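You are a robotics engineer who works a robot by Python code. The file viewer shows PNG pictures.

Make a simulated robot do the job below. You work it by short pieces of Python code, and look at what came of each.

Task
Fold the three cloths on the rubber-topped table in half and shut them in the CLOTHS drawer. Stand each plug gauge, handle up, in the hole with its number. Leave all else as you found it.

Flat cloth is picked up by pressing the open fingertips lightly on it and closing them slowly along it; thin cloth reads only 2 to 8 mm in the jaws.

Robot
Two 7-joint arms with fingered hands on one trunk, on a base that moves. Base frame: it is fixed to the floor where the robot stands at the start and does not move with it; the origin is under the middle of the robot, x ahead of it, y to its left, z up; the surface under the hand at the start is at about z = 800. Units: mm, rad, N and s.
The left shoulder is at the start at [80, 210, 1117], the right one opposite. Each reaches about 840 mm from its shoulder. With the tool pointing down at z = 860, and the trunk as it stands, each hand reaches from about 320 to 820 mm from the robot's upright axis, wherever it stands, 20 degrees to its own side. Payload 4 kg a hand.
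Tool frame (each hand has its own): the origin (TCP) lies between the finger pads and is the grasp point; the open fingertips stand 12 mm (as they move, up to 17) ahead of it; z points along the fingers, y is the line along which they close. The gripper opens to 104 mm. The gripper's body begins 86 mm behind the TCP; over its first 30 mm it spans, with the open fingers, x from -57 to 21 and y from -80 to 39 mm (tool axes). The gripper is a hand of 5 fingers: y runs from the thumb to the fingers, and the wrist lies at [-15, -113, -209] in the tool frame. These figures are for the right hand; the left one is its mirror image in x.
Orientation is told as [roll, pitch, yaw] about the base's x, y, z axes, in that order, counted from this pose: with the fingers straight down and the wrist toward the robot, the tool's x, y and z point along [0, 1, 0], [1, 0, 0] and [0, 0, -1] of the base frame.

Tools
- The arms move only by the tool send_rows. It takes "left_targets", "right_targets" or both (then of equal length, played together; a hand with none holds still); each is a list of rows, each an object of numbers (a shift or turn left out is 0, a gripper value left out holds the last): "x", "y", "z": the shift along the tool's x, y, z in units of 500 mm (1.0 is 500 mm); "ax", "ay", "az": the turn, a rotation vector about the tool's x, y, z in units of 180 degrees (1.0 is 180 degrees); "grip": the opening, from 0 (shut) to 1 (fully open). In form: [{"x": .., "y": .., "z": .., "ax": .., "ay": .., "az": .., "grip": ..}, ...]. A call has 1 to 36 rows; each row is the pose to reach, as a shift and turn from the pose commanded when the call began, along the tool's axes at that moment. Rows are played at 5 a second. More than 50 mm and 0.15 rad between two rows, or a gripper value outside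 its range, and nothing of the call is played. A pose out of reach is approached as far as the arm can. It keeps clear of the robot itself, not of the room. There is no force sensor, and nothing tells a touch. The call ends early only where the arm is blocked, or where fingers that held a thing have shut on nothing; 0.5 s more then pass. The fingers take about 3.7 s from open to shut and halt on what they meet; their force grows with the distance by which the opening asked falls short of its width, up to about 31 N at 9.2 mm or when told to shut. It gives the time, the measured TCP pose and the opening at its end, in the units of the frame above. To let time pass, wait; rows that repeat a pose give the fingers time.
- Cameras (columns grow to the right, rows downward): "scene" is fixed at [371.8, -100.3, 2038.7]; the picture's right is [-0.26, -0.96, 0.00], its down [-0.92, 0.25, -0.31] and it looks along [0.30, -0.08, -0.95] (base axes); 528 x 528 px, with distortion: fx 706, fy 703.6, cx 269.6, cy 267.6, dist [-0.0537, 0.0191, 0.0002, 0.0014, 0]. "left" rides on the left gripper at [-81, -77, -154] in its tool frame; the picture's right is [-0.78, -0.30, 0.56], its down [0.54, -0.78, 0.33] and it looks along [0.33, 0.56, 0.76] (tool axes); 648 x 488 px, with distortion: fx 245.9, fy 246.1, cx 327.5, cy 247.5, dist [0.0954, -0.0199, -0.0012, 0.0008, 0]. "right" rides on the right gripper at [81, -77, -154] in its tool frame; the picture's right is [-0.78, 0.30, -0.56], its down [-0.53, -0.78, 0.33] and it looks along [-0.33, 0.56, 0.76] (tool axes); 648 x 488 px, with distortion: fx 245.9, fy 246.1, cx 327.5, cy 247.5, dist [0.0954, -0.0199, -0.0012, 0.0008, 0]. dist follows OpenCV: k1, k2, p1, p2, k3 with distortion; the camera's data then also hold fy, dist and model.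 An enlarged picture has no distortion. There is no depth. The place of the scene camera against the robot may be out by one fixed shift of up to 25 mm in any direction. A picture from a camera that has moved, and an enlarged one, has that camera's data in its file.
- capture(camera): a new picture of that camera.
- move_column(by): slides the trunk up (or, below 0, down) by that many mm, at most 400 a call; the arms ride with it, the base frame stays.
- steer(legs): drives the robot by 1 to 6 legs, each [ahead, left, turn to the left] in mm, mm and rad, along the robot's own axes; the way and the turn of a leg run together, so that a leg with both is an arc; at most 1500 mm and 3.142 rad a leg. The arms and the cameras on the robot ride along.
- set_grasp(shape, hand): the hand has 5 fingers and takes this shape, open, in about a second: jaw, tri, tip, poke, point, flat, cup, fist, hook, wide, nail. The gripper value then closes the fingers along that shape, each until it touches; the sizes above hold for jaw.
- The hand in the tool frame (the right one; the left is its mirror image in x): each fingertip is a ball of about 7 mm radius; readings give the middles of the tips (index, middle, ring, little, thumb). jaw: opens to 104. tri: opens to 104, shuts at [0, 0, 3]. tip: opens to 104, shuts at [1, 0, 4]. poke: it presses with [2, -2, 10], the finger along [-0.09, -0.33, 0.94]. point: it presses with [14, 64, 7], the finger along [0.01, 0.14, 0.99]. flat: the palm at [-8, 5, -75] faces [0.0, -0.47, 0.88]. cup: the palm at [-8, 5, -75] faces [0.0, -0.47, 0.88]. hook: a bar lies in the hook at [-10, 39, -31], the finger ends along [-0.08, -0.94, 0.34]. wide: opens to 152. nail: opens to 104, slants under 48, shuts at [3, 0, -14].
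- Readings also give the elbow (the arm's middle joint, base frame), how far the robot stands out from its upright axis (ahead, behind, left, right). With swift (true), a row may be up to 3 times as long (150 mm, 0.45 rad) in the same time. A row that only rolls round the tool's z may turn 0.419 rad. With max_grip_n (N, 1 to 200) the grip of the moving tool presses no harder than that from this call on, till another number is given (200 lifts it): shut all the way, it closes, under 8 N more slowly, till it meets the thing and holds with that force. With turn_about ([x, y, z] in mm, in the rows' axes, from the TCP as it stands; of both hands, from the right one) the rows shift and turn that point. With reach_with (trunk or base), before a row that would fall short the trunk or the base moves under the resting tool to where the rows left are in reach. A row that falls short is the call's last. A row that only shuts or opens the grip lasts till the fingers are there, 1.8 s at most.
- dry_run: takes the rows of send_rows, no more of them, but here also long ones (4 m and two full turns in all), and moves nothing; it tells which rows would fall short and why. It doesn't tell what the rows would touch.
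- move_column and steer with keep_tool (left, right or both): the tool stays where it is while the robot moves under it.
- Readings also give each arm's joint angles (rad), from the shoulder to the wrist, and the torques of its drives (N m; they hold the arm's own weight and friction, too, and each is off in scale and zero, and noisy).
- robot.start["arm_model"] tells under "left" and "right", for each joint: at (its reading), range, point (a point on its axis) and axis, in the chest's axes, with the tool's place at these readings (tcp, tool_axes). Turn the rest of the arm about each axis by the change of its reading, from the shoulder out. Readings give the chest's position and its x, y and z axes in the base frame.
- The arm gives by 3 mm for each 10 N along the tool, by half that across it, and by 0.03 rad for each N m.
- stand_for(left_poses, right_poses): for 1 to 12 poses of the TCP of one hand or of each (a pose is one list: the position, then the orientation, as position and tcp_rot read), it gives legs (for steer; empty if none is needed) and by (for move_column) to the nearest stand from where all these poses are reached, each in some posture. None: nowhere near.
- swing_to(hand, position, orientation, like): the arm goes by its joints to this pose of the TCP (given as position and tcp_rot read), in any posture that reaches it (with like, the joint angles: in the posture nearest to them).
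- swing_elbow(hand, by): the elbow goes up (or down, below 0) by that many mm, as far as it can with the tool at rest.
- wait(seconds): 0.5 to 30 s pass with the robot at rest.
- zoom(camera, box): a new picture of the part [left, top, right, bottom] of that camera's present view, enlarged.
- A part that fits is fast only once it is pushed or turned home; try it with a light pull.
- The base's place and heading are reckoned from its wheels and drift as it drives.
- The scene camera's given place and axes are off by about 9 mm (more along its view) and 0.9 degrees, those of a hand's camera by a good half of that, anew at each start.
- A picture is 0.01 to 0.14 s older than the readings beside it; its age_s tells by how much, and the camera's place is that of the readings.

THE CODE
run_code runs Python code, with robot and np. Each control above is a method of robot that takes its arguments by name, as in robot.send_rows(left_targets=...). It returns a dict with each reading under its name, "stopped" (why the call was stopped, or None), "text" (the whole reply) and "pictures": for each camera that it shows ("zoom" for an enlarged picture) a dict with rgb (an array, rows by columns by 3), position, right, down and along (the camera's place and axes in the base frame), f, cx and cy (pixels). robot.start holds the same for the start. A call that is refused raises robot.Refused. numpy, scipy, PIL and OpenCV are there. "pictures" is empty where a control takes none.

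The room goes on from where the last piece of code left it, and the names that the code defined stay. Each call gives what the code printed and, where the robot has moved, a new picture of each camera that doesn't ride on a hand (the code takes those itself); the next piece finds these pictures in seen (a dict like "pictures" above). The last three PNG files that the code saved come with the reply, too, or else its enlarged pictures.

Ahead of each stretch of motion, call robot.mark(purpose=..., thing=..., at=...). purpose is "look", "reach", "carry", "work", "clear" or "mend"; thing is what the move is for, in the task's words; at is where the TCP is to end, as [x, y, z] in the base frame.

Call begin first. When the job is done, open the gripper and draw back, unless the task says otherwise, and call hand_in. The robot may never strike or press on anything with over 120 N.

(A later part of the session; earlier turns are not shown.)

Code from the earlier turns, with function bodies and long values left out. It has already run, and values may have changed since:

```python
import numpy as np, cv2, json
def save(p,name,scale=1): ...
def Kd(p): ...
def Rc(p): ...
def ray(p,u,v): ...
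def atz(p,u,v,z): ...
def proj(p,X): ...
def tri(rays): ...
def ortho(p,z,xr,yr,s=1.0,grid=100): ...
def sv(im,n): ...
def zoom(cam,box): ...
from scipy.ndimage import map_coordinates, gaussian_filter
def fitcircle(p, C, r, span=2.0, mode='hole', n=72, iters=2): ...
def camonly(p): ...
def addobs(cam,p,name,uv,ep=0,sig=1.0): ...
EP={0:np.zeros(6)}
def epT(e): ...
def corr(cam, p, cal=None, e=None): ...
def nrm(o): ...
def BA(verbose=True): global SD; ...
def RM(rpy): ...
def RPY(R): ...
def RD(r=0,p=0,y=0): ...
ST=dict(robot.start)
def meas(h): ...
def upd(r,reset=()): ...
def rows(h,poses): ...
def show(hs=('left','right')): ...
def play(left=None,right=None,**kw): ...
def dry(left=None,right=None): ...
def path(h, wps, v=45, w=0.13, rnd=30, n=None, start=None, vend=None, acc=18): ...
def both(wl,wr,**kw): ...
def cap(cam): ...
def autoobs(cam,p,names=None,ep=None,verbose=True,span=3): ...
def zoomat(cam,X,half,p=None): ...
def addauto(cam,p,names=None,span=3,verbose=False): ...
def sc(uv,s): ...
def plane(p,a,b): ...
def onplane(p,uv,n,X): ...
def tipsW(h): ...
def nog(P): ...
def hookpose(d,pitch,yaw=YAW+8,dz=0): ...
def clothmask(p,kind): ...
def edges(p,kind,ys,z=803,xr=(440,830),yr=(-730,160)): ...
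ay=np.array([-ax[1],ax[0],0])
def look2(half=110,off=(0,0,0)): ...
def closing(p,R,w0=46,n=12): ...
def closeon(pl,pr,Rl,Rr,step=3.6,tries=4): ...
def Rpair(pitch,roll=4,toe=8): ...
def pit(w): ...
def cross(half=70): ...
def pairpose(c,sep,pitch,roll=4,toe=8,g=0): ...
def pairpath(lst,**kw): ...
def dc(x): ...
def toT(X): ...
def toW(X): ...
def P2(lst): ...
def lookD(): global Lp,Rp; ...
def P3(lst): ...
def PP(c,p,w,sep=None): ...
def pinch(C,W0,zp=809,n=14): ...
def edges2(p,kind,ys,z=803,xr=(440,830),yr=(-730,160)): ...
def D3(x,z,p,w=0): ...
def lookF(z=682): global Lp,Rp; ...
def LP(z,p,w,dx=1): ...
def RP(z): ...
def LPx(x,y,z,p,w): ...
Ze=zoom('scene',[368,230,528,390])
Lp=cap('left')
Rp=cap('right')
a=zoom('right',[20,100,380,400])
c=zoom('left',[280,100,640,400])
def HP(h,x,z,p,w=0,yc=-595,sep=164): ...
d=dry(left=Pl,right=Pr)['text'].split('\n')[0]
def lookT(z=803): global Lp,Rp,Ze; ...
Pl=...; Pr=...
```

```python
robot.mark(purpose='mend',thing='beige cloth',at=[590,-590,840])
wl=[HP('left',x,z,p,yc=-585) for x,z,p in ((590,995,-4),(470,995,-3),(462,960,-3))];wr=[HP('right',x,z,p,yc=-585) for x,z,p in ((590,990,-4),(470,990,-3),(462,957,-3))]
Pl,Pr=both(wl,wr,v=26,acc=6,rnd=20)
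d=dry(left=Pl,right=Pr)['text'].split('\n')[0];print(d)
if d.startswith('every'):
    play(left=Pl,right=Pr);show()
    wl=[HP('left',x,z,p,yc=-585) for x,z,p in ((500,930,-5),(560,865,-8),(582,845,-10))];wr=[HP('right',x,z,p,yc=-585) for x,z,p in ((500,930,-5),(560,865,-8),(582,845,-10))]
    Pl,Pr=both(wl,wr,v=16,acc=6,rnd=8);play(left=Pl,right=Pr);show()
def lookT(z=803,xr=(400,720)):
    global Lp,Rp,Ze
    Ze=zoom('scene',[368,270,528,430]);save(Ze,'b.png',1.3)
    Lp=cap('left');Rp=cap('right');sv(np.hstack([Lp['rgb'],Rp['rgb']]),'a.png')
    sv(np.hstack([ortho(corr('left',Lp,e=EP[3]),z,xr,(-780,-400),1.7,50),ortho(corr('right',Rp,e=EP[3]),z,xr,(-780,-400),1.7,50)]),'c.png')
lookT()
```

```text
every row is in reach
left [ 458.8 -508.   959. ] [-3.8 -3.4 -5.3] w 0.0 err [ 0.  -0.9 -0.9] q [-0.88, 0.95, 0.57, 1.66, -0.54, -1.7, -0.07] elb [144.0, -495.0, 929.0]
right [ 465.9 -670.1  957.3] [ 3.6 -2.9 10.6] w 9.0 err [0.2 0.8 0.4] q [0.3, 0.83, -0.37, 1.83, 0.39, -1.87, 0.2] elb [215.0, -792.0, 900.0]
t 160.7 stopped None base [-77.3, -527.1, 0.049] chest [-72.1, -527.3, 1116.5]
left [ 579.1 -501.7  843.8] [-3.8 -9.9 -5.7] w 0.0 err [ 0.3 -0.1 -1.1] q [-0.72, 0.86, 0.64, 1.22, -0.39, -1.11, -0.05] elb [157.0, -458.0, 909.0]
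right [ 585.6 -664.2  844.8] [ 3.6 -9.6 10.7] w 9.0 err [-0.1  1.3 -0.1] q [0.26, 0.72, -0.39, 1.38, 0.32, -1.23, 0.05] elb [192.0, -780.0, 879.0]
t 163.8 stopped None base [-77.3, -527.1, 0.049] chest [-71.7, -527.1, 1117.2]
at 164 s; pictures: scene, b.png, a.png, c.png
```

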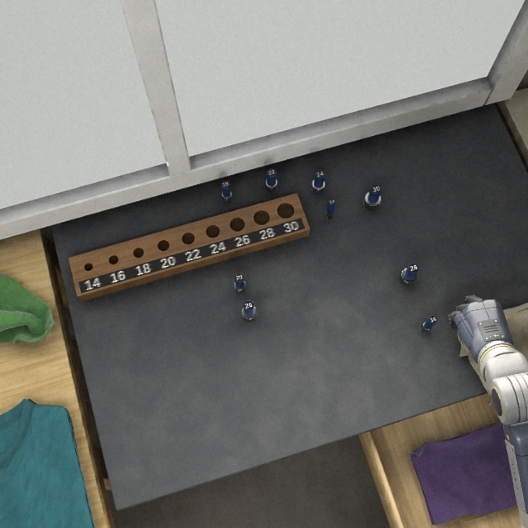

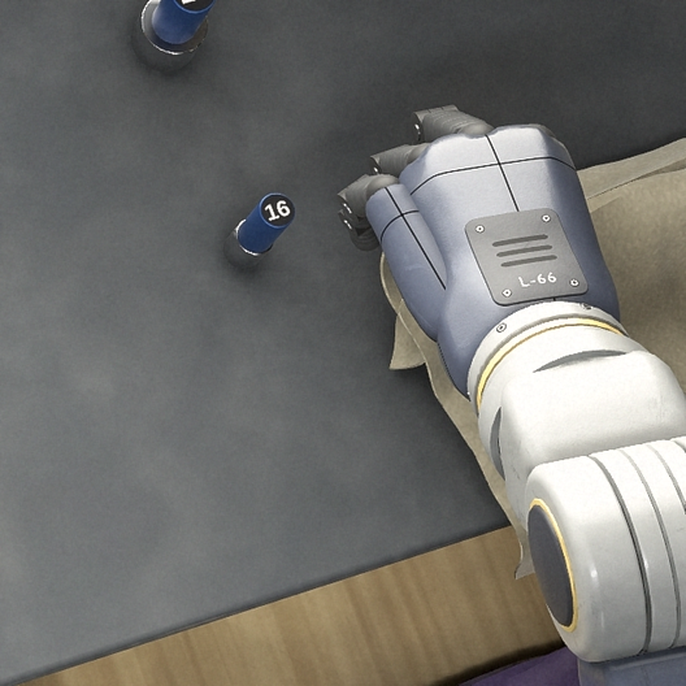

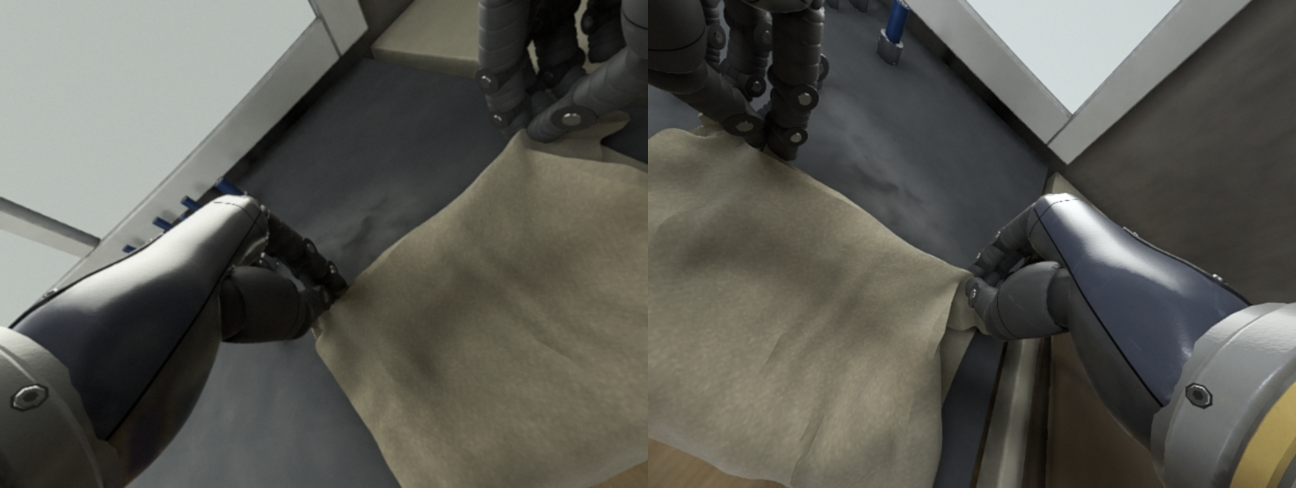

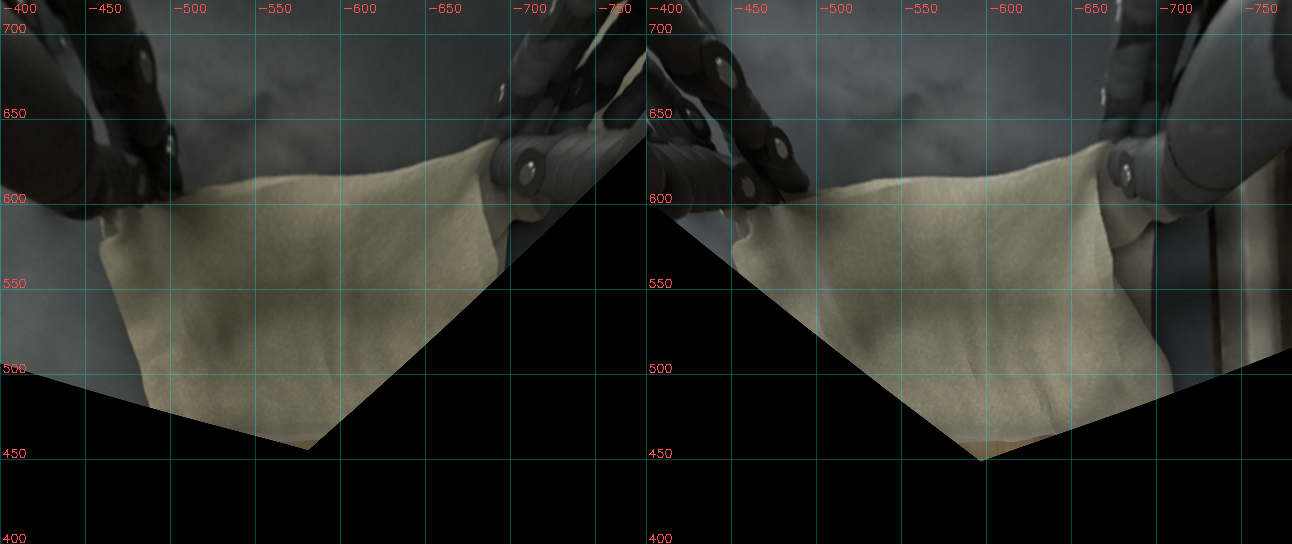

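```python
def HH(x,z,p,w,yc=-585,sep=164): return HP('left',x,z,p,w,yc,sep),HP('right',x,z,p,w,yc,sep)
def HHpath(lst,**kw):
    pp=[HH(*a) for a in lst];return both([a[0] for a in pp],[a[1] for a in pp],**kw)
seq=[HH(585,836,-11,0),HH(588,828,-12,0),HH(590,824,-12,0),HH(591,824,-12,10),HH(593,825,-12,17),HH(596,826,-12,24),HH(598,828,-12,30),HH(600,832,-12,34),HH(600,838,-12,36)]
play(left=[a[0] for a in seq],right=[a[1] for a in seq]);show()
robot.mark(purpose='mend',thing='beige cloth',at=[420,-590,870])
Pl,Pr=HHpath([(595,875,-12,40),(480,885,-28,44,-590,185),(420,865,-42,44,-592,190)],v=30,acc=8,rnd=20)
d=dry(left=Pl,right=Pr)['text'].split('\n')[0];print(d)
if d.startswith('every'):
    play(left=Pl,right=Pr);show()
lookT()
a=zoom('right',[60,40,380,300]);c=zoom('left',[270,40,590,300]);sv(np.hstack([c['rgb'],a['rgb']]),'c.png')
```

```text
left [ 596.7 -501.2  836.9] [ -4.1 -12.2  -5.6] w 34.2 err [-0.1 -0.4 -1. ] q [-0.69, 0.86, 0.63, 1.16, -0.37, -1.02, -0.05] elb [162.0, -453.0, 910.0]
right [ 603.8 -663.4  837.7] [  3.8 -11.8  10.7] w 36.1 err [ 0.1  1.2 -0.2] q [0.27, 0.73, -0.41, 1.31, 0.33, -1.13, 0.04] elb [195.0, -782.0, 882.0]
t 166.7 stopped None base [-77.3, -527.1, 0.049] chest [-71.7, -527.2, 1117.1]
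every row is in reach
left [ 416.4 -503.2  864.4] [ -4.1 -41.9  -5.4] w 42.3 err [ 0.1 -0.2 -0.5] q [-1.26, -0.04, 0.59, 1.96, -0.72, -0.73, 0.75] elb [-25.0, -292.0, 818.0]
right [ 424.  -692.1  865.6] [  3.8 -41.8  10.6] w 44.0 err [-0.3  0.7  0.7] q [0.53, -0.21, -0.29, 2.11, 0.69, -0.7, -0.66] elb [-61.0, -699.0, 828.0]
t 169.5 stopped None base [-77.3, -527.1, 0.049] chest [-73.6, -526.7, 1117.0]
at 169 s; pictures: scene, b.png, a.png, c.png
```

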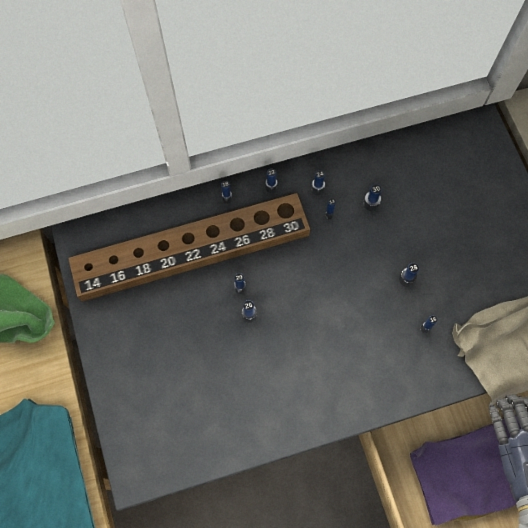

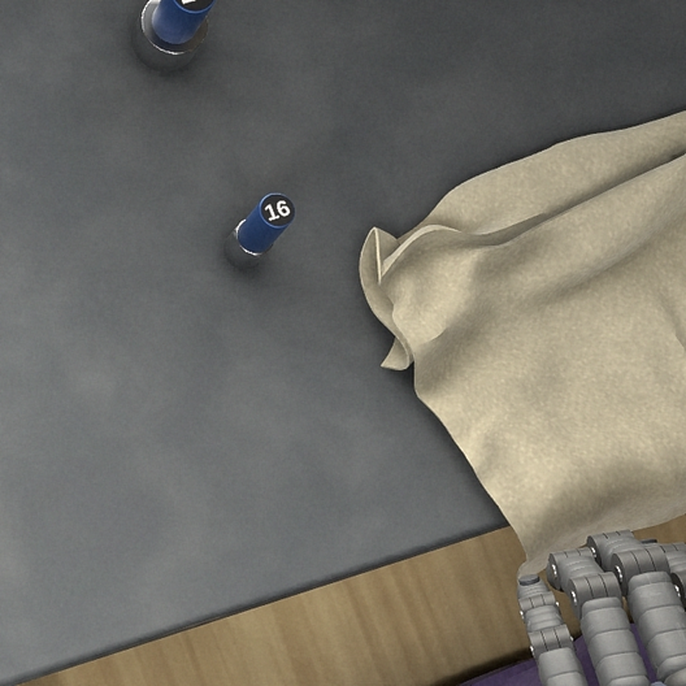

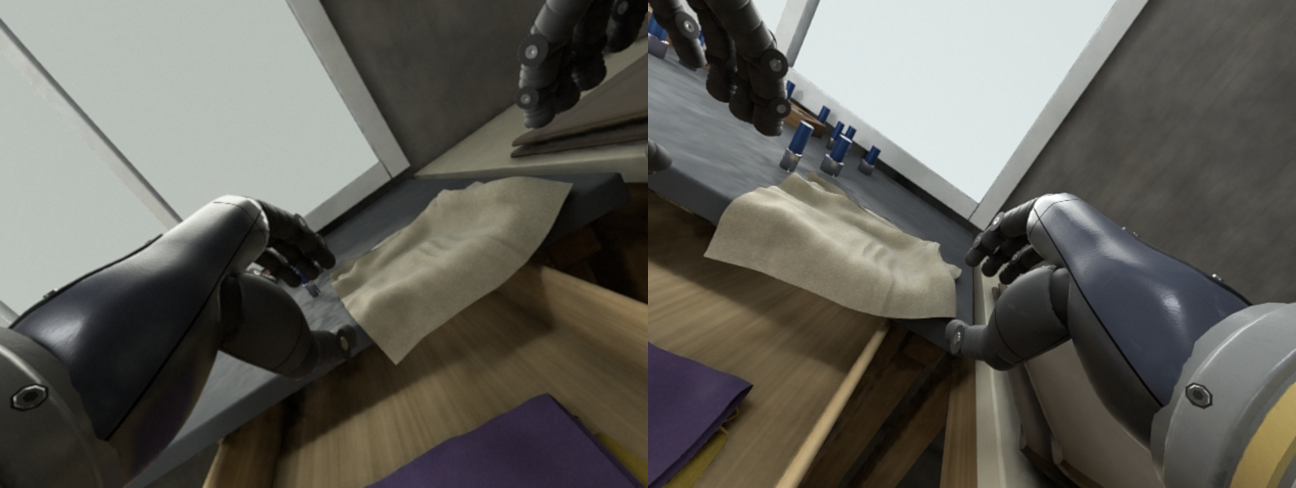

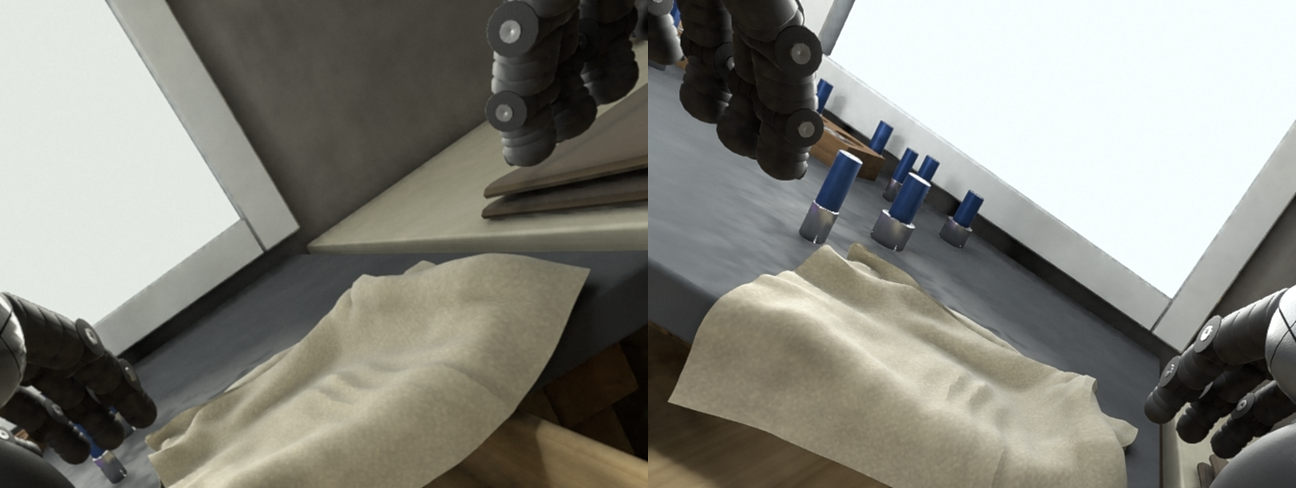

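```python
ql=corr('left',Lp,e=EP[3]);qr=corr('right',Rp,e=EP[3])
c=zoom('left',[340,150,640,376]);a=zoom('right',[40,160,340,386]);qc=corr('left',c,e=EP[3]);qa=corr('right',a,e=EP[3])
sv(np.hstack([c['rgb'],a['rgb']]),'a.png')
print('NL',tri([ray(ql,395,365),ray(qr,704-648,256)]),'NR',tri([ray(ql,573,183),ray(qr,956-648,318)]))
# edge polyline in each view, intersected through epipolar matching
def edgepts(p,poly):
    im=p['rgb'].astype(float);sig=gaussian_filter(im[...,2],0.8);out=[]
    for (a0,b0) in zip(poly[:-1],poly[1:]):
        a0=np.array(a0,float);b0=np.array(b0,float);t=(b0-a0)/np.linalg.norm(b0-a0);n=np.array([-t[1],t[0]])
        for s_ in np.linspace(0,1,8,endpoint=False):
            P=a0+s_*(b0-a0)+np.outer(np.linspace(-4,4,17),n);v=map_coordinates(sig,[P[:,1],P[:,0]],order=1);out.append(P[np.argmax(np.abs(np.gradient(v)))])
    return np.array(out)
eL=edgepts(Lp,[(395,365),(425,335),(470,303),(505,281),(530,260),(552,228),(573,183)])
eR=edgepts(Rp,[(56,256),(90,265),(130,280),(170,296),(205,310),(238,317),(270,317),(308,318)])
RL=[ray(ql,*u) for u in eL];RRr=[ray(qr,*u) for u in eR]
def alongx(o,w,x): return o+w*(x-o[0])/w[0]
for x in (450,458,466):
    print(x,'L',[alongx(*RL[i],x)[1:].round().tolist() for i in range(0,48,8)]);print(x,'R',[alongx(*RRr[i],x)[1:].round().tolist() for i in range(0,56,8)])
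print('table right front corner',atz(ql,617,173,800.6),'neighbour edge',[onplane(ql,uv,ay,np.array([500,-741,0])) for uv in ((645,158),(500,166),(415,175),(645,174))])
```

```text
NL (array([ 452.6, -503.6,  756.8]), [0.4, 0.4]) NR (array([ 488.4, -711.1,  807.7]), [0.6, 0.6])
450 L [[-504.0, 760.0], [-543.0, 772.0], [-589.0, 780.0], [-619.0, 784.0], [-641.0, 792.0], [-663.0, 806.0]]
450 R [[-505.0, 758.0], [-529.0, 766.0], [-560.0, 773.0], [-593.0, 778.0], [-624.0, 782.0], [-651.0, 793.0], [-675.0, 807.0]]
458 L [[-502.0, 753.0], [-542.0, 766.0], [-590.0, 773.0], [-622.0, 778.0], [-644.0, 786.0], [-667.0, 801.0]]
458 R [[-499.0, 751.0], [-524.0, 759.0], [-556.0, 767.0], [-591.0, 772.0], [-622.0, 776.0], [-650.0, 787.0], [-676.0, 802.0]]
466 L [[-500.0, 746.0], [-542.0, 759.0], [-591.0, 767.0], [-624.0, 772.0], [-648.0, 780.0], [-671.0, 796.0]]
466 R [[-493.0, 744.0], [-519.0, 752.0], [-552.0, 760.0], [-588.0, 766.0], [-621.0, 770.0], [-650.0, 782.0], [-676.0, 797.0]]
table right front corner [ 482.1 -734.2  800.6] neighbour edge [array([ 469.7, -742.3,  807.3]), array([ 620.3, -735.9,  812.1]), array([ 954.4, -721.9,  808.9]), array([ 473.5, -742.1,  793.7])]
at 169 s; pictures: a.png
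```

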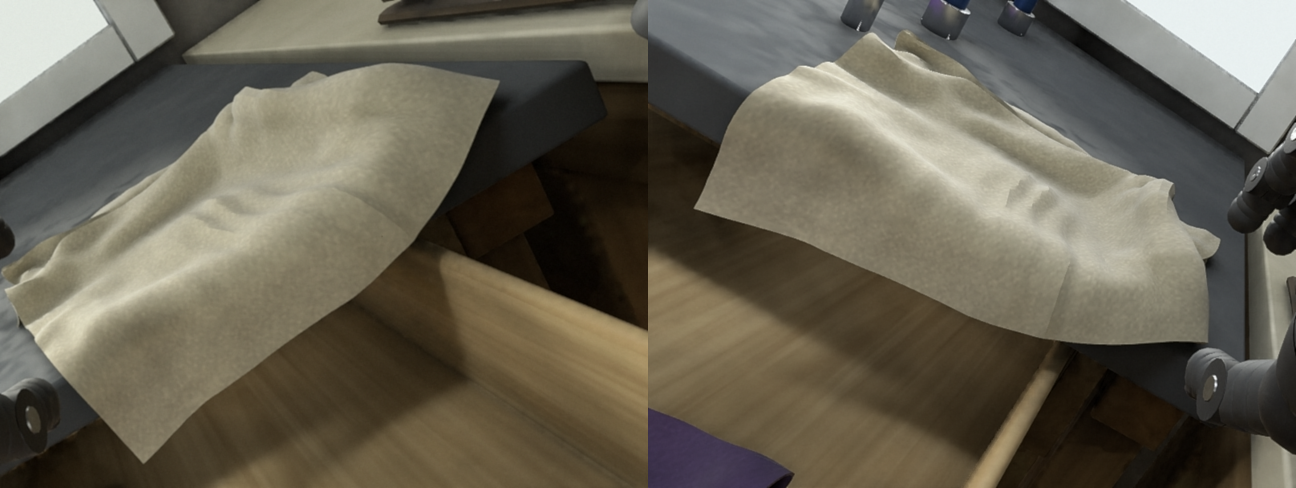

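```python
def TH(h,T,p,w,roll=4,toe=8):
    R=Rpair(p,roll,toe)[0 if h=='left' else 1]
    return (toT(T)-R@np.array([0,-(w/2+7.7),3]),R,w/104)
def fingers(h,pose):
    p,R,g=pose;w=g*104;s_=1 if h=='left' else -1
    return np.array([toW(p+R@np.array(t)) for t in ((-6*s_,w/2+7,4),(10.5*s_,w/2+7.5,4),(27*s_,w/2+8,0))])
wa=[TH('left',[395,-522,790],-48,80),TH('left',[418,-524,744],-50,98),TH('left',[461,-524,744],-50,98)]
for x in wa: print(x[0],fingers('left',x)[1])
Pl=path('left',wa,v=18,acc=7,rnd=10);print(len(Pl),dry(left=Pl)['text'].split('\n')[0])
robot.mark(purpose='mend',thing='beige cloth',at=toW(wa[-1][0]).tolist())
play(left=Pl);show(['left']);print([toW(t) for t in tipsW('left')])
Lp=cap('left');Rp=cap('right');sv(np.hstack([Lp['rgb'],Rp['rgb']]),'a.png')
sv(np.hstack([zoomat('left',[461,-524,755],90,Lp)['rgb'],zoomat('right',[461,-524,765],90,Rp)['rgb']]),'b.png')
```

```text
[ 424.6 -521.   827.3] [ 460.7 -518.2  859.6]
[ 452.  -523.4  789.2] [ 492.8 -521.1  829.6]
[ 495.  -523.2  789.2] [ 535.8 -521.1  829.6]
10 every row is in reach
left [ 495.5 -523.   787.7] [ -3.9 -50.   -5.6] w 93.8 err [ 0.5  0.2 -1.5] q [-1.12, 0.13, 0.62, 1.45, -1.51, -0.31, 1.49] elb [-4.0, -340.0, 818.0]
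t 171.8 stopped None base [-77.3, -527.1, 0.049] chest [-73.4, -526.9, 1116.9]
[array([ 532.8, -536.3,  828.8]), array([ 536.2, -520.7,  827.6]), array([ 536.1, -504.3,  830.7]), array([ 523.6, -485.6,  839.6]), array([ 460.8, -523.5,  743.2])]
at 172 s; pictures: scene, a.png, b.png
```

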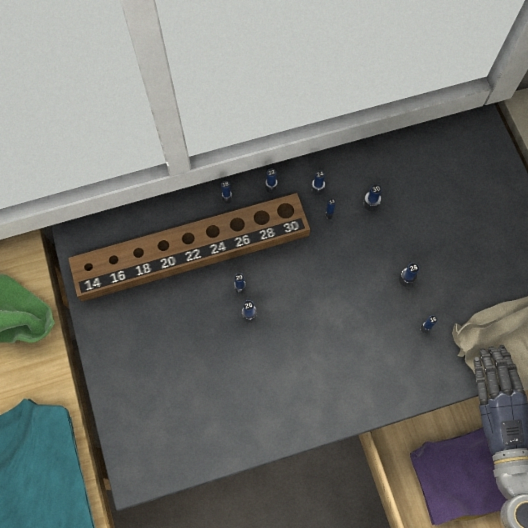

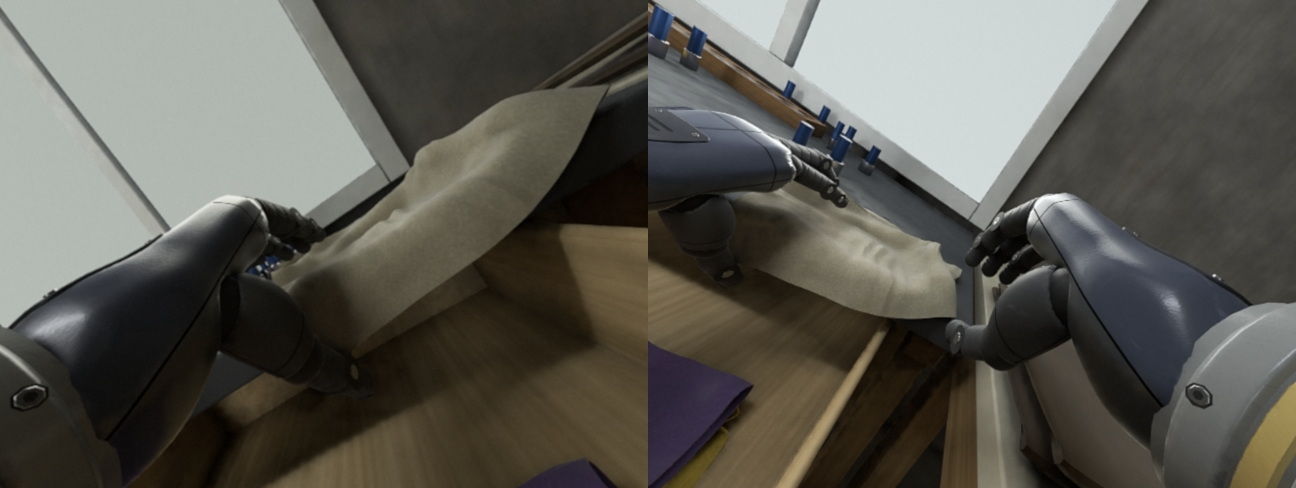

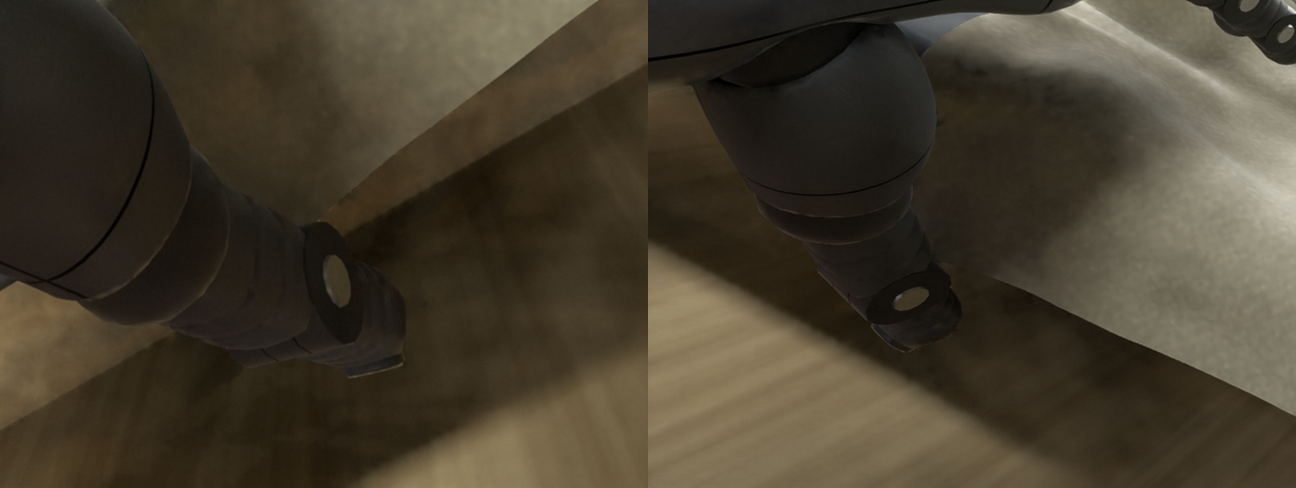

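```python
wb=[TH('left',[474,-524,746],-53,88),TH('left',[474,-524,760],-55,70),TH('left',[458,-524,766],-55,58),TH('left',[448,-524,783],-55,38)]
for x in wb: print(x[0],fingers('left',x)[1])
Pl=path('left',wb,n=14,rnd=3,acc=50);print(len(Pl),dry(left=Pl)['text'].split('\n')[0])
play(left=Pl);show(['left']);print([toW(t) for t in tipsW('left')])
def lookE(h,half=90):
    global Lp,Rp
    Lp=cap('left');Rp=cap('right');sv(np.hstack([Lp['rgb'],Rp['rgb']]),'a.png');X=toW(meas(h)[0])
    sv(np.hstack([zoomat('left',X,half,Lp)['rgb'],zoomat('right',X,half,Rp)['rgb']]),'b.png')
lookE('left')
```

```text
[ 502.6 -522.7  789. ] [ 538.2 -520.1  827.4]
[ 495.9 -522.   796.6] [ 525.1 -518.7  828.8]
[ 476.5 -521.7  797.7] [ 502.2 -518.   825. ]
[ 460.8 -521.2  806.5] [ 480.8 -516.9  825.6]
14 every row is in reach
left [ 460.7 -520.5  805.1] [ -4.3 -54.9  -5.3] w 36.1 err [-0.1  0.7 -1.4] q [-1.14, 0.0, 0.51, 1.56, -1.69, -0.44, 1.73] elb [-22.0, -301.9, 817.0]
t 175.1 stopped None base [-77.3, -527.1, 0.049] chest [-73.6, -526.8, 1116.9]
[array([ 477.4, -532. ,  823.7]), array([ 481.8, -516. ,  825. ]), array([ 478.7, -499. ,  823. ]), array([ 471.8, -481.5,  831.6]), array([ 450.4, -522.8,  786.3])]
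at 175 s; pictures: scene, a.png, b.png
```

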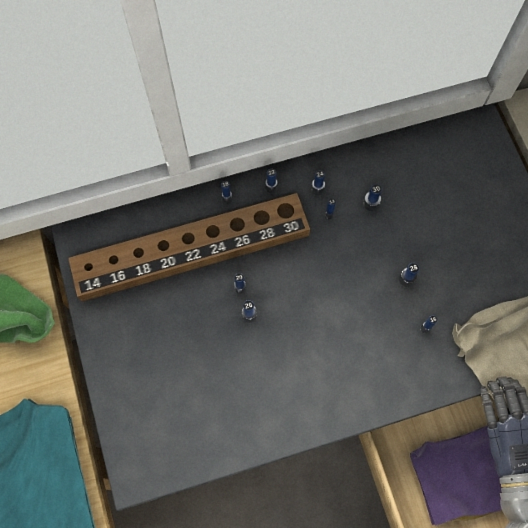

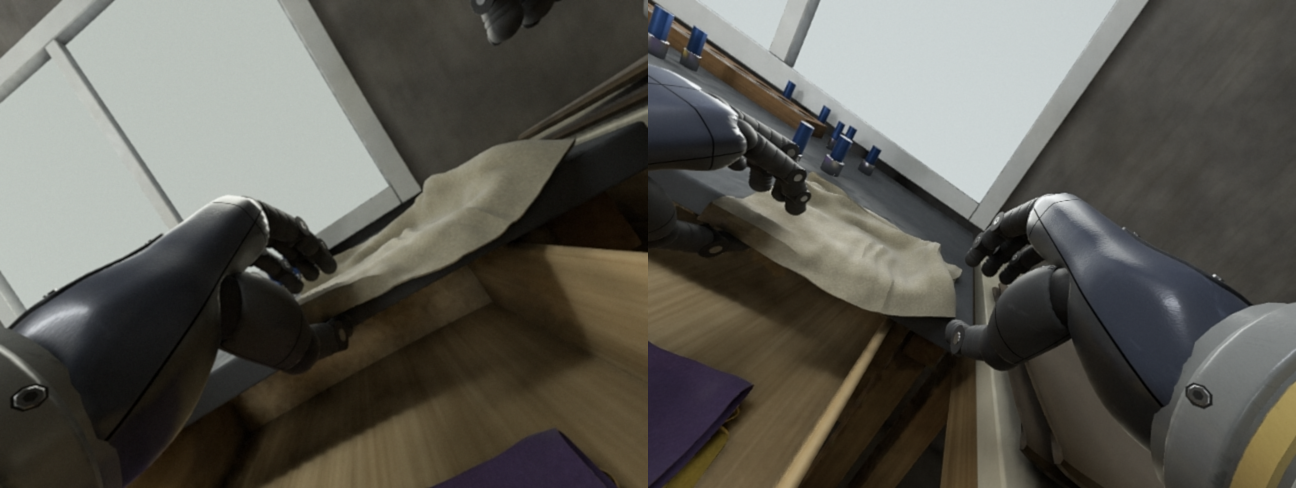

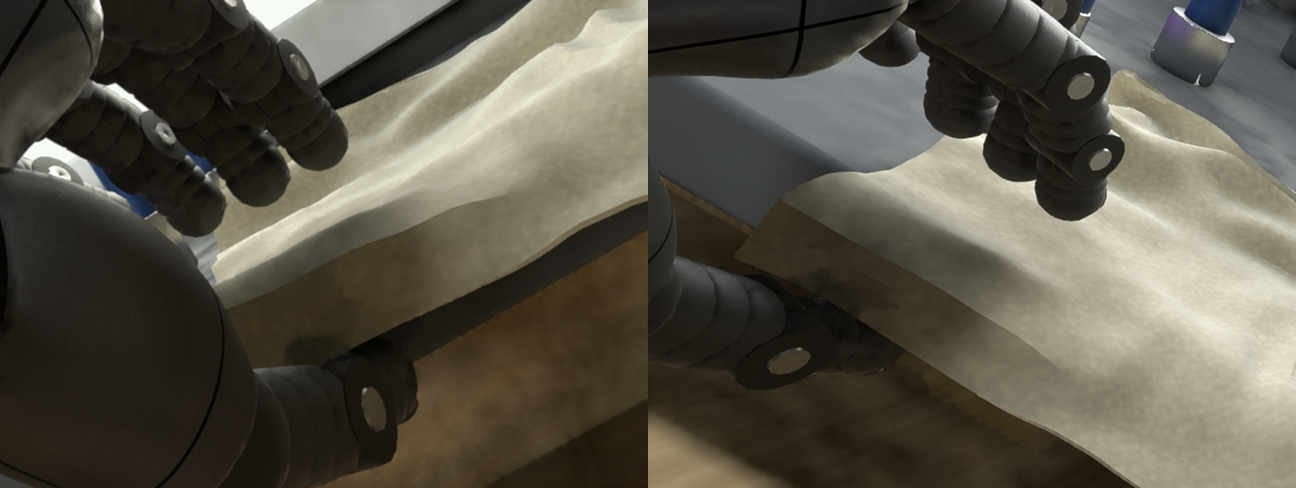

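```python
seq=[TH('left',[449,-524,z],-55,w) for z,w in ((786,32),(789,26),(792,20),(794,14),(796,8),(797,2),(797.2,0),(797.4,0),(797.6,0))]
play(left=seq);show(['left']);print(ST['left_fingertips'])
if not ST['stopped']:
    Pl=path('left',[TH('left',[436,-516,812],-52,0),TH('left',[405,-490,828],-45,0)],v=12,acc=6,rnd=8)
    play(left=Pl);show(['left']);print(ST['left_fingertips'])
lookE('left')
```

```text
left [ 451.4 -519.8  804. ] [ -4.2 -54.8  -5.3] w 0.0 err [ 0.4  0.3 -1.5] q [-1.16, -0.03, 0.49, 1.58, -1.68, -0.47, 1.73] elb [-26.0, -293.0, 818.0]
t 178.4 stopped None base [-77.3, -527.1, 0.049] chest [-73.7, -526.7, 1116.9]
[[-5.7, 3.9, 4.3], [10.5, 0.7, 5.2], [26.5, -0.2, 0.7], [43.2, 1.8, -11.4], [0.8, -7.3, 3.8]]
left [ 408.9 -487.   834.3] [ -3.7 -45.   -5.7] w 0.0 err [ 0.7 -0.6 -1.1] q [-1.25, -0.18, 0.54, 1.92, -0.94, -0.62, 1.06] elb [-40.0, -252.0, 824.0]
t 180.8 stopped None base [-77.3, -527.1, 0.049] chest [-73.7, -526.6, 1116.2]
[[-6.2, 3.9, 4.4], [11.8, 0.8, 4.5], [26.5, -0.2, 0.7], [43.2, 1.8, -11.4], [0.8, -7.3, 3.8]]
at 181 s; pictures: scene, a.png, b.png
```

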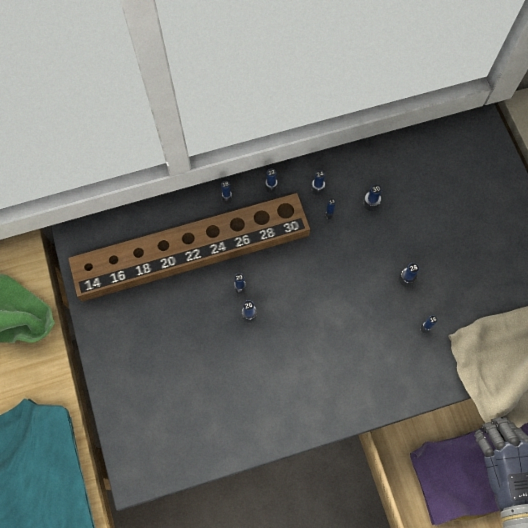

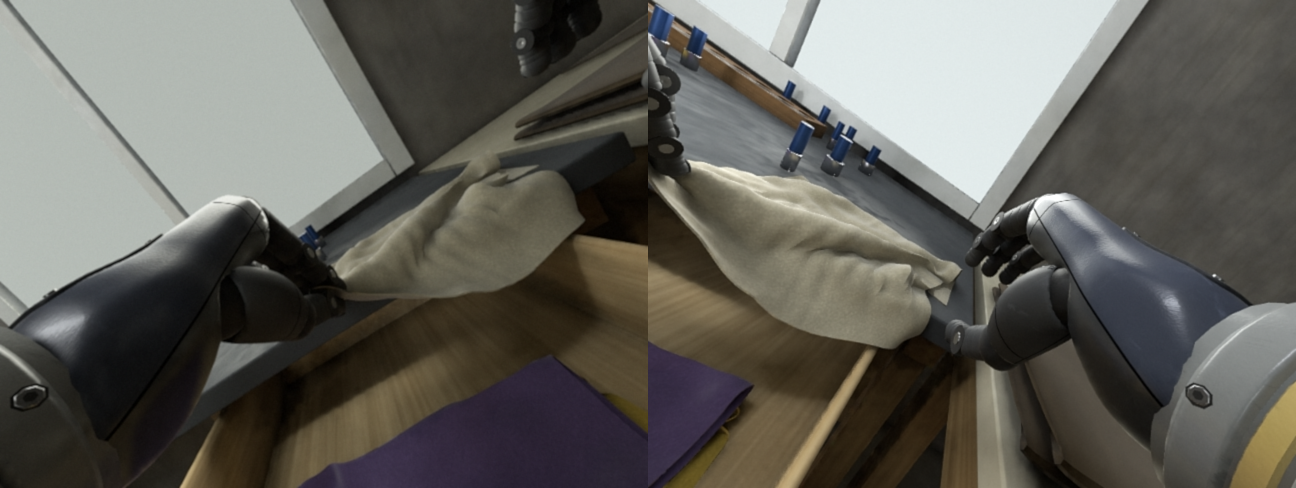

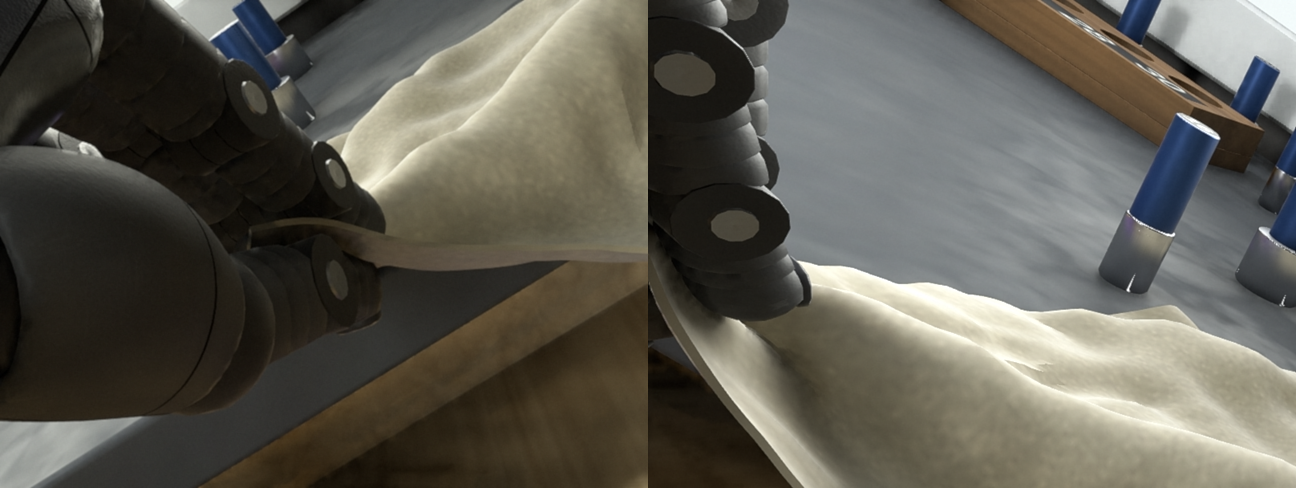

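```python
c=zoom('left',[440,120,640,310]);a=zoom('right',[150,225,340,370]);sv(np.hstack([c['rgb'],a['rgb']]),'a.png')
ql=corr('left',Lp,e=EP[3]);qr=corr('right',Rp,e=EP[3]);print(ql['position'],qr['position'])
print('corner',tri([ray(ql,586,219),ray(qr,896-648,349)]))
eL=edgepts(Lp,[(380,298),(420,298),(460,297),(495,290),(530,270),(558,245),(586,219)])
eR=edgepts(Rp,[(40,228),(70,265),(105,300),(140,322),(175,336),(210,344),(248,349)])
RL=[ray(ql,*u) for u in eL];RRr=[ray(qr,*u) for u in eR]
for i in range(4,48,5):
    best=min((tri([RL[i],r_]) for r_ in RRr),key=lambda t:t[1][0]);print(eL[i],best)
save(zoom('scene',[408,290,528,450]),'b.png',1.3)
```

```text
[ 243.6 -541.9  890.9] [ 250.6 -655.9  933.1]
corner (array([ 457.3, -675.1,  764.1]), [0.0, 0.0])
[400.  297.5] (array([ 405.1, -530.9,  807.6]), [0.2, 0.2])
[425.  297.4] (array([ 404.9, -544.8,  798.7]), [0.4, 0.4])
[450.  296.8] (array([ 403.9, -558. ,  792.1]), [0.4, 0.4])
[472.5 291.4] (array([ 409.2, -572.6,  784.1]), [0.2, 0.2])
[495.2 290.4] (array([ 414.9, -586. ,  773.3]), [0.3, 0.3])
[518.6 280.5] (array([ 417.8, -601.9,  770.7]), [0.2, 0.2])
[538.  264.9] (array([ 410.8, -613.4,  779. ]), [0.0, 0.0])
[554.5 248.1] (array([ 395. , -617.6,  794.2]), [0.0, 0.0])
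[571.7 231.6] (array([ 388.7, -624.5,  802.2]), [0.0, 0.0])
at 181 s; pictures: a.png, b.png
```

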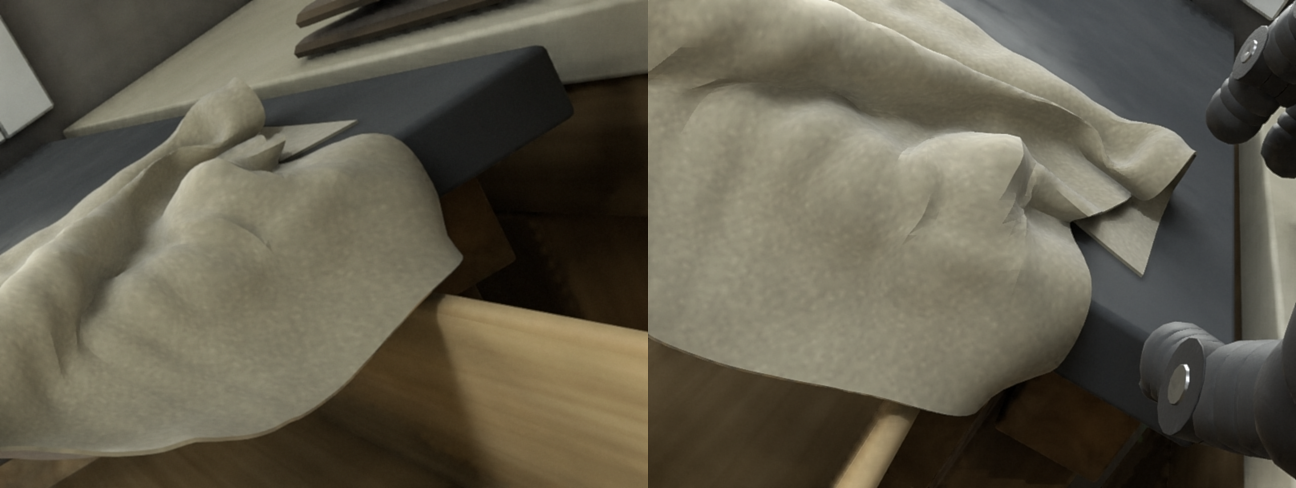

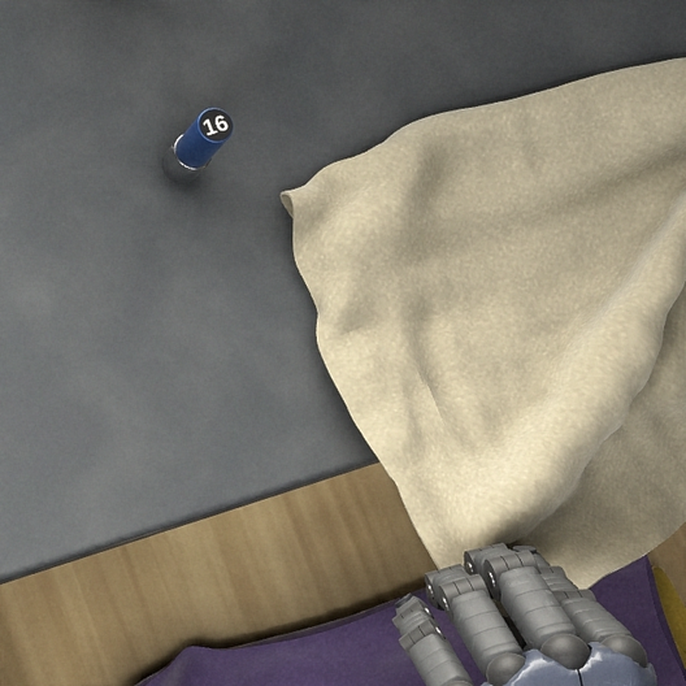

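```python
for x in (425,440,455): print(x,[alongx(*RRr[i],x)[1:].round().tolist() for i in range(28,48,4)],[alongx(*RL[i],x)[1:].round().tolist() for i in range(28,48,4)])
def TR(T,p,w): return TH('right',T,p,w,roll=2,toe=2)
wa=[TR([385,-660,800],-48,75),TR([392,-641,740],-54,100),TR([458,-641,738],-54,100)]
Pr=path('right',wa,v=18,acc=7,rnd=10);d=dry(right=Pr)['text'].split('\n')[0];print(len(Pr),d)
for x in wa: print(x[0],fingers('right',x)[1])
```

```text
425 [[-606.0, 765.0], [-619.0, 769.0], [-632.0, 773.0], [-644.0, 779.0], [-659.0, 784.0]] [[-601.0, 766.0], [-614.0, 767.0], [-625.0, 771.0], [-635.0, 776.0], [-645.0, 780.0]]
440 [[-602.0, 751.0], [-616.0, 755.0], [-630.0, 760.0], [-644.0, 766.0], [-659.0, 771.0]] [[-606.0, 755.0], [-620.0, 757.0], [-632.0, 761.0], [-643.0, 766.0], [-654.0, 771.0]]
455 [[-598.0, 736.0], [-613.0, 741.0], [-628.0, 746.0], [-643.0, 753.0], [-659.0, 758.0]] [[-611.0, 745.0], [-626.0, 747.0], [-639.0, 752.0], [-651.0, 757.0], [-662.0, 762.0]]
12 every row is in reach
[ 413.4 -654.3  835.5] [ 447.  -665.9  866.1]
[ 423.8 -635.   788.3] [ 461.4 -646.4  832.4]
[ 489.8 -634.8  786.3] [ 527.4 -646.4  830.4]
at 181 s; pictures: scene
```

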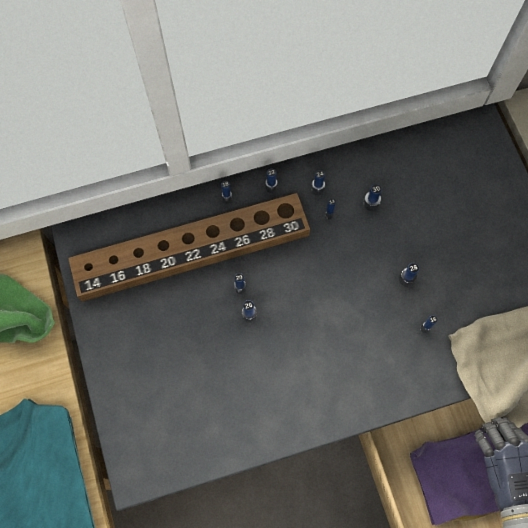

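```python
wa=[TR([392,-645,800],-46,72),TR([404,-642,746],-50,98),TR([458,-642,744],-53,98)]
Pr=path('right',wa,v=16,acc=7,rnd=8)
wb=[TR([460,-642,760],-53,80),TR([456,-643,776],-53,60),TR([450,-644,790],-53,42)]
Pr2=path('right',wb,n=11,rnd=3,acc=50,start=Pr[-1])
d=dry(right=Pr+Pr2)['text'].split('\n')[0];print(len(Pr+Pr2),d)
for x in wb: print(x[0],fingers('right',x)[1])
if d.startswith('every'):
    robot.mark(purpose='mend',thing='beige cloth',at=toW(wb[-1][0]).tolist())
    play(right=Pr+Pr2);show();print([toW(t) for t in tipsW('right')])
    lookE('right')
```

```text
23 every row is in reach
[ 486.7 -636.2  799.8] [ 519.  -648.2  835.2]
[ 476.7 -637.7  807.8] [ 503.  -650.   835.2]
[ 465.3 -639.1  814.6] [ 486.2 -651.8  834.9]
left [ 408.9 -486.9  834.3] [ -3.8 -45.   -5.7] w 0.0 err [ 0.7 -0.5 -1.1] q [-1.25, -0.18, 0.54, 1.92, -0.94, -0.62, 1.06] elb [-40.0, -252.0, 824.0]
right [ 465.4 -637.8  815.3] [  1.5 -52.6   4.9] w 41.7 err [0.1 1.3 0.7] q [0.51, -0.23, -0.58, 1.78, 0.41, -0.02, -0.52] elb [-67.0, -704.0, 828.0]
t 185.9 stopped None base [-77.3, -527.1, 0.049] chest [-73.7, -526.4, 1116.2]
[array([ 484.9, -634.2,  835.7]), array([ 487.1, -651.1,  835.3]), array([ 484.8, -668.1,  837.5]), array([ 478.2, -683. ,  845.8]), array([ 450.2, -643.2,  790.9])]
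at 186 s; pictures: scene, a.png, b.png
```

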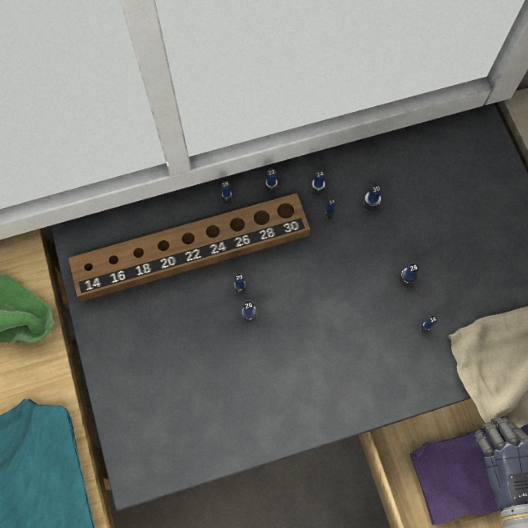

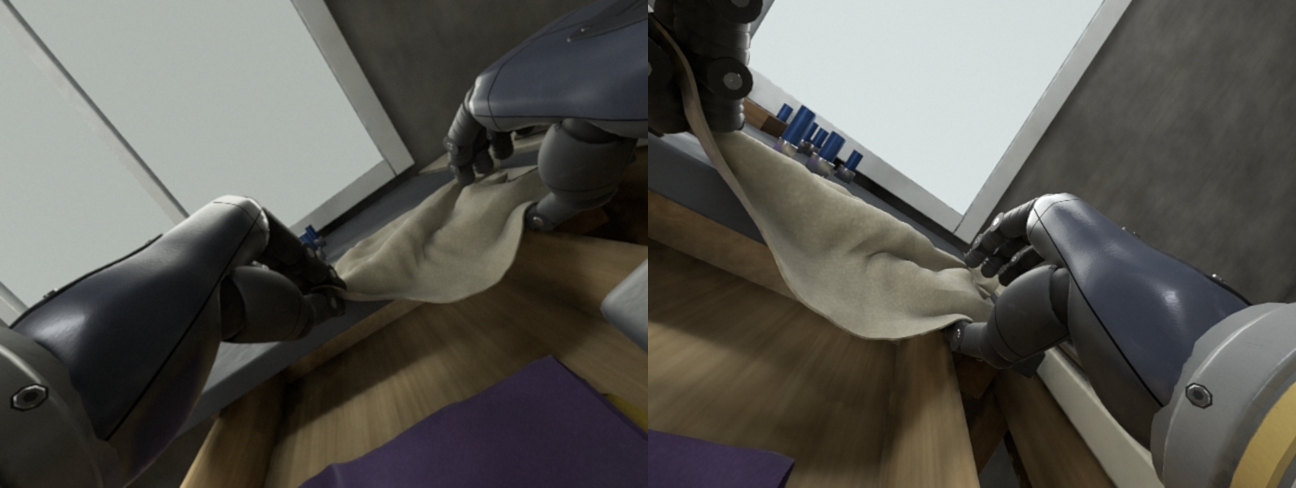

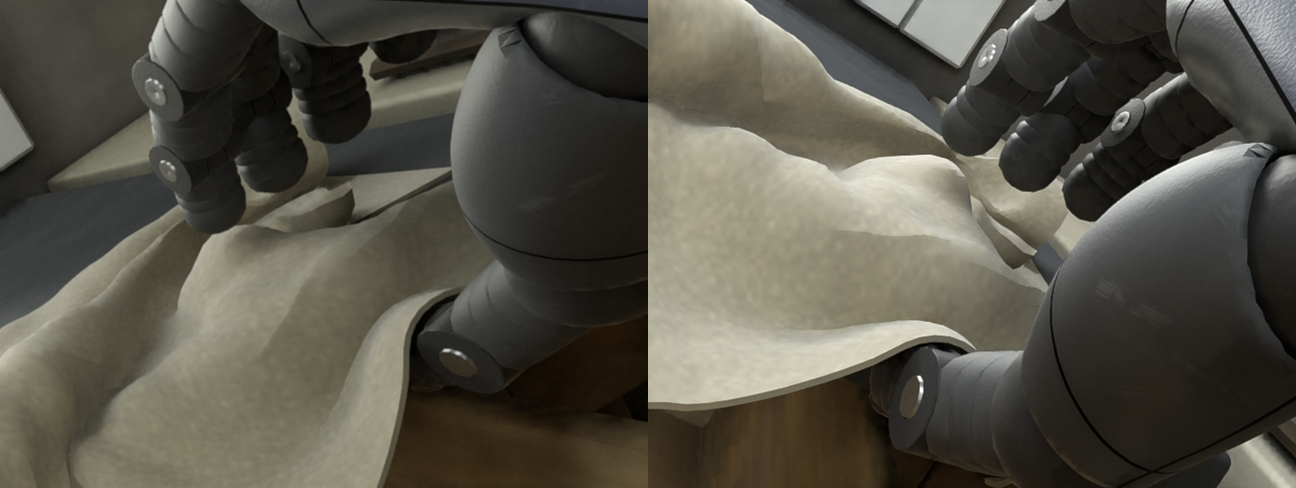

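```python
seq=[TR([449-0.3*i,-644,z],-53,w) for i,(z,w) in enumerate(((792,36),(794,30),(796,24),(798,18),(800,12),(802,6),(803,0),(803.2,0),(803.4,0),(803.6,0)))]
play(right=seq);show(['right']);print(ST['right_fingertips'])
def EP2(x,z,p,sep=186,yc=-570,w=0): return pairpose(toT([x,yc,z]),sep,p,3,5,w/104)
def Epath(lst,**kw):
    pp=[EP2(*a) for a in lst];return both([a[0] for a in pp],[a[1] for a in pp],**kw)
robot.mark(purpose='work',thing='beige cloth',at=[480,-572,960])
Pl,Pr=Epath([(445,865,-42,178,-568),(475,960,-25,186,-570)],v=20,acc=6,rnd=15)
d=dry(left=Pl,right=Pr)['text'].split('\n')[0];print(len(Pl),d)
if d.startswith('every'):
    play(left=Pl,right=Pr);show()
    Lp=cap('left');Rp=cap('right');sv(np.hstack([Lp['rgb'],Rp['rgb']]),'a.png')
```

```text
right [ 448.6 -638.8  812. ] [  1.5 -52.6   4.9] w 0.0 err [-0.4  1.3  0.6] q [0.36, -0.28, -0.43, 1.81, 0.42, 0.01, -0.52] elb [-83.0, -710.0, 833.0]
t 188.4 stopped None base [-77.3, -527.1, 0.049] chest [-73.8, -526.4, 1116.2]
[[6.9, 3.9, 4.8], [-9.5, 1.7, 3.5], [-27.4, -0.4, 1.6], [-41.6, 2.4, -12.2], [-0.9, -3.0, 3.6]]
11 every row is in reach
left [ 471.6 -477.1  960.1] [ -3.2 -25.2  -2.9] w 0.0 err [ 0.3 -3.9  0.2] q [-0.98, 0.66, 0.64, 1.92, -0.44, -1.31, -0.04] elb [88.0, -457.0, 870.0]
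right [ 478.8 -656.2  961.1] [  2.9 -25.2   7.4] w 0.0 err [-0.3  2.8  1.2] q [0.59, 0.64, -0.77, 2.05, 0.24, -1.4, 0.37] elb [150.0, -830.0, 867.0]
t 191.2 stopped None base [-77.3, -527.1, 0.049] chest [-72.6, -527.3, 1116.5]
at 191 s; pictures: scene, a.png
```

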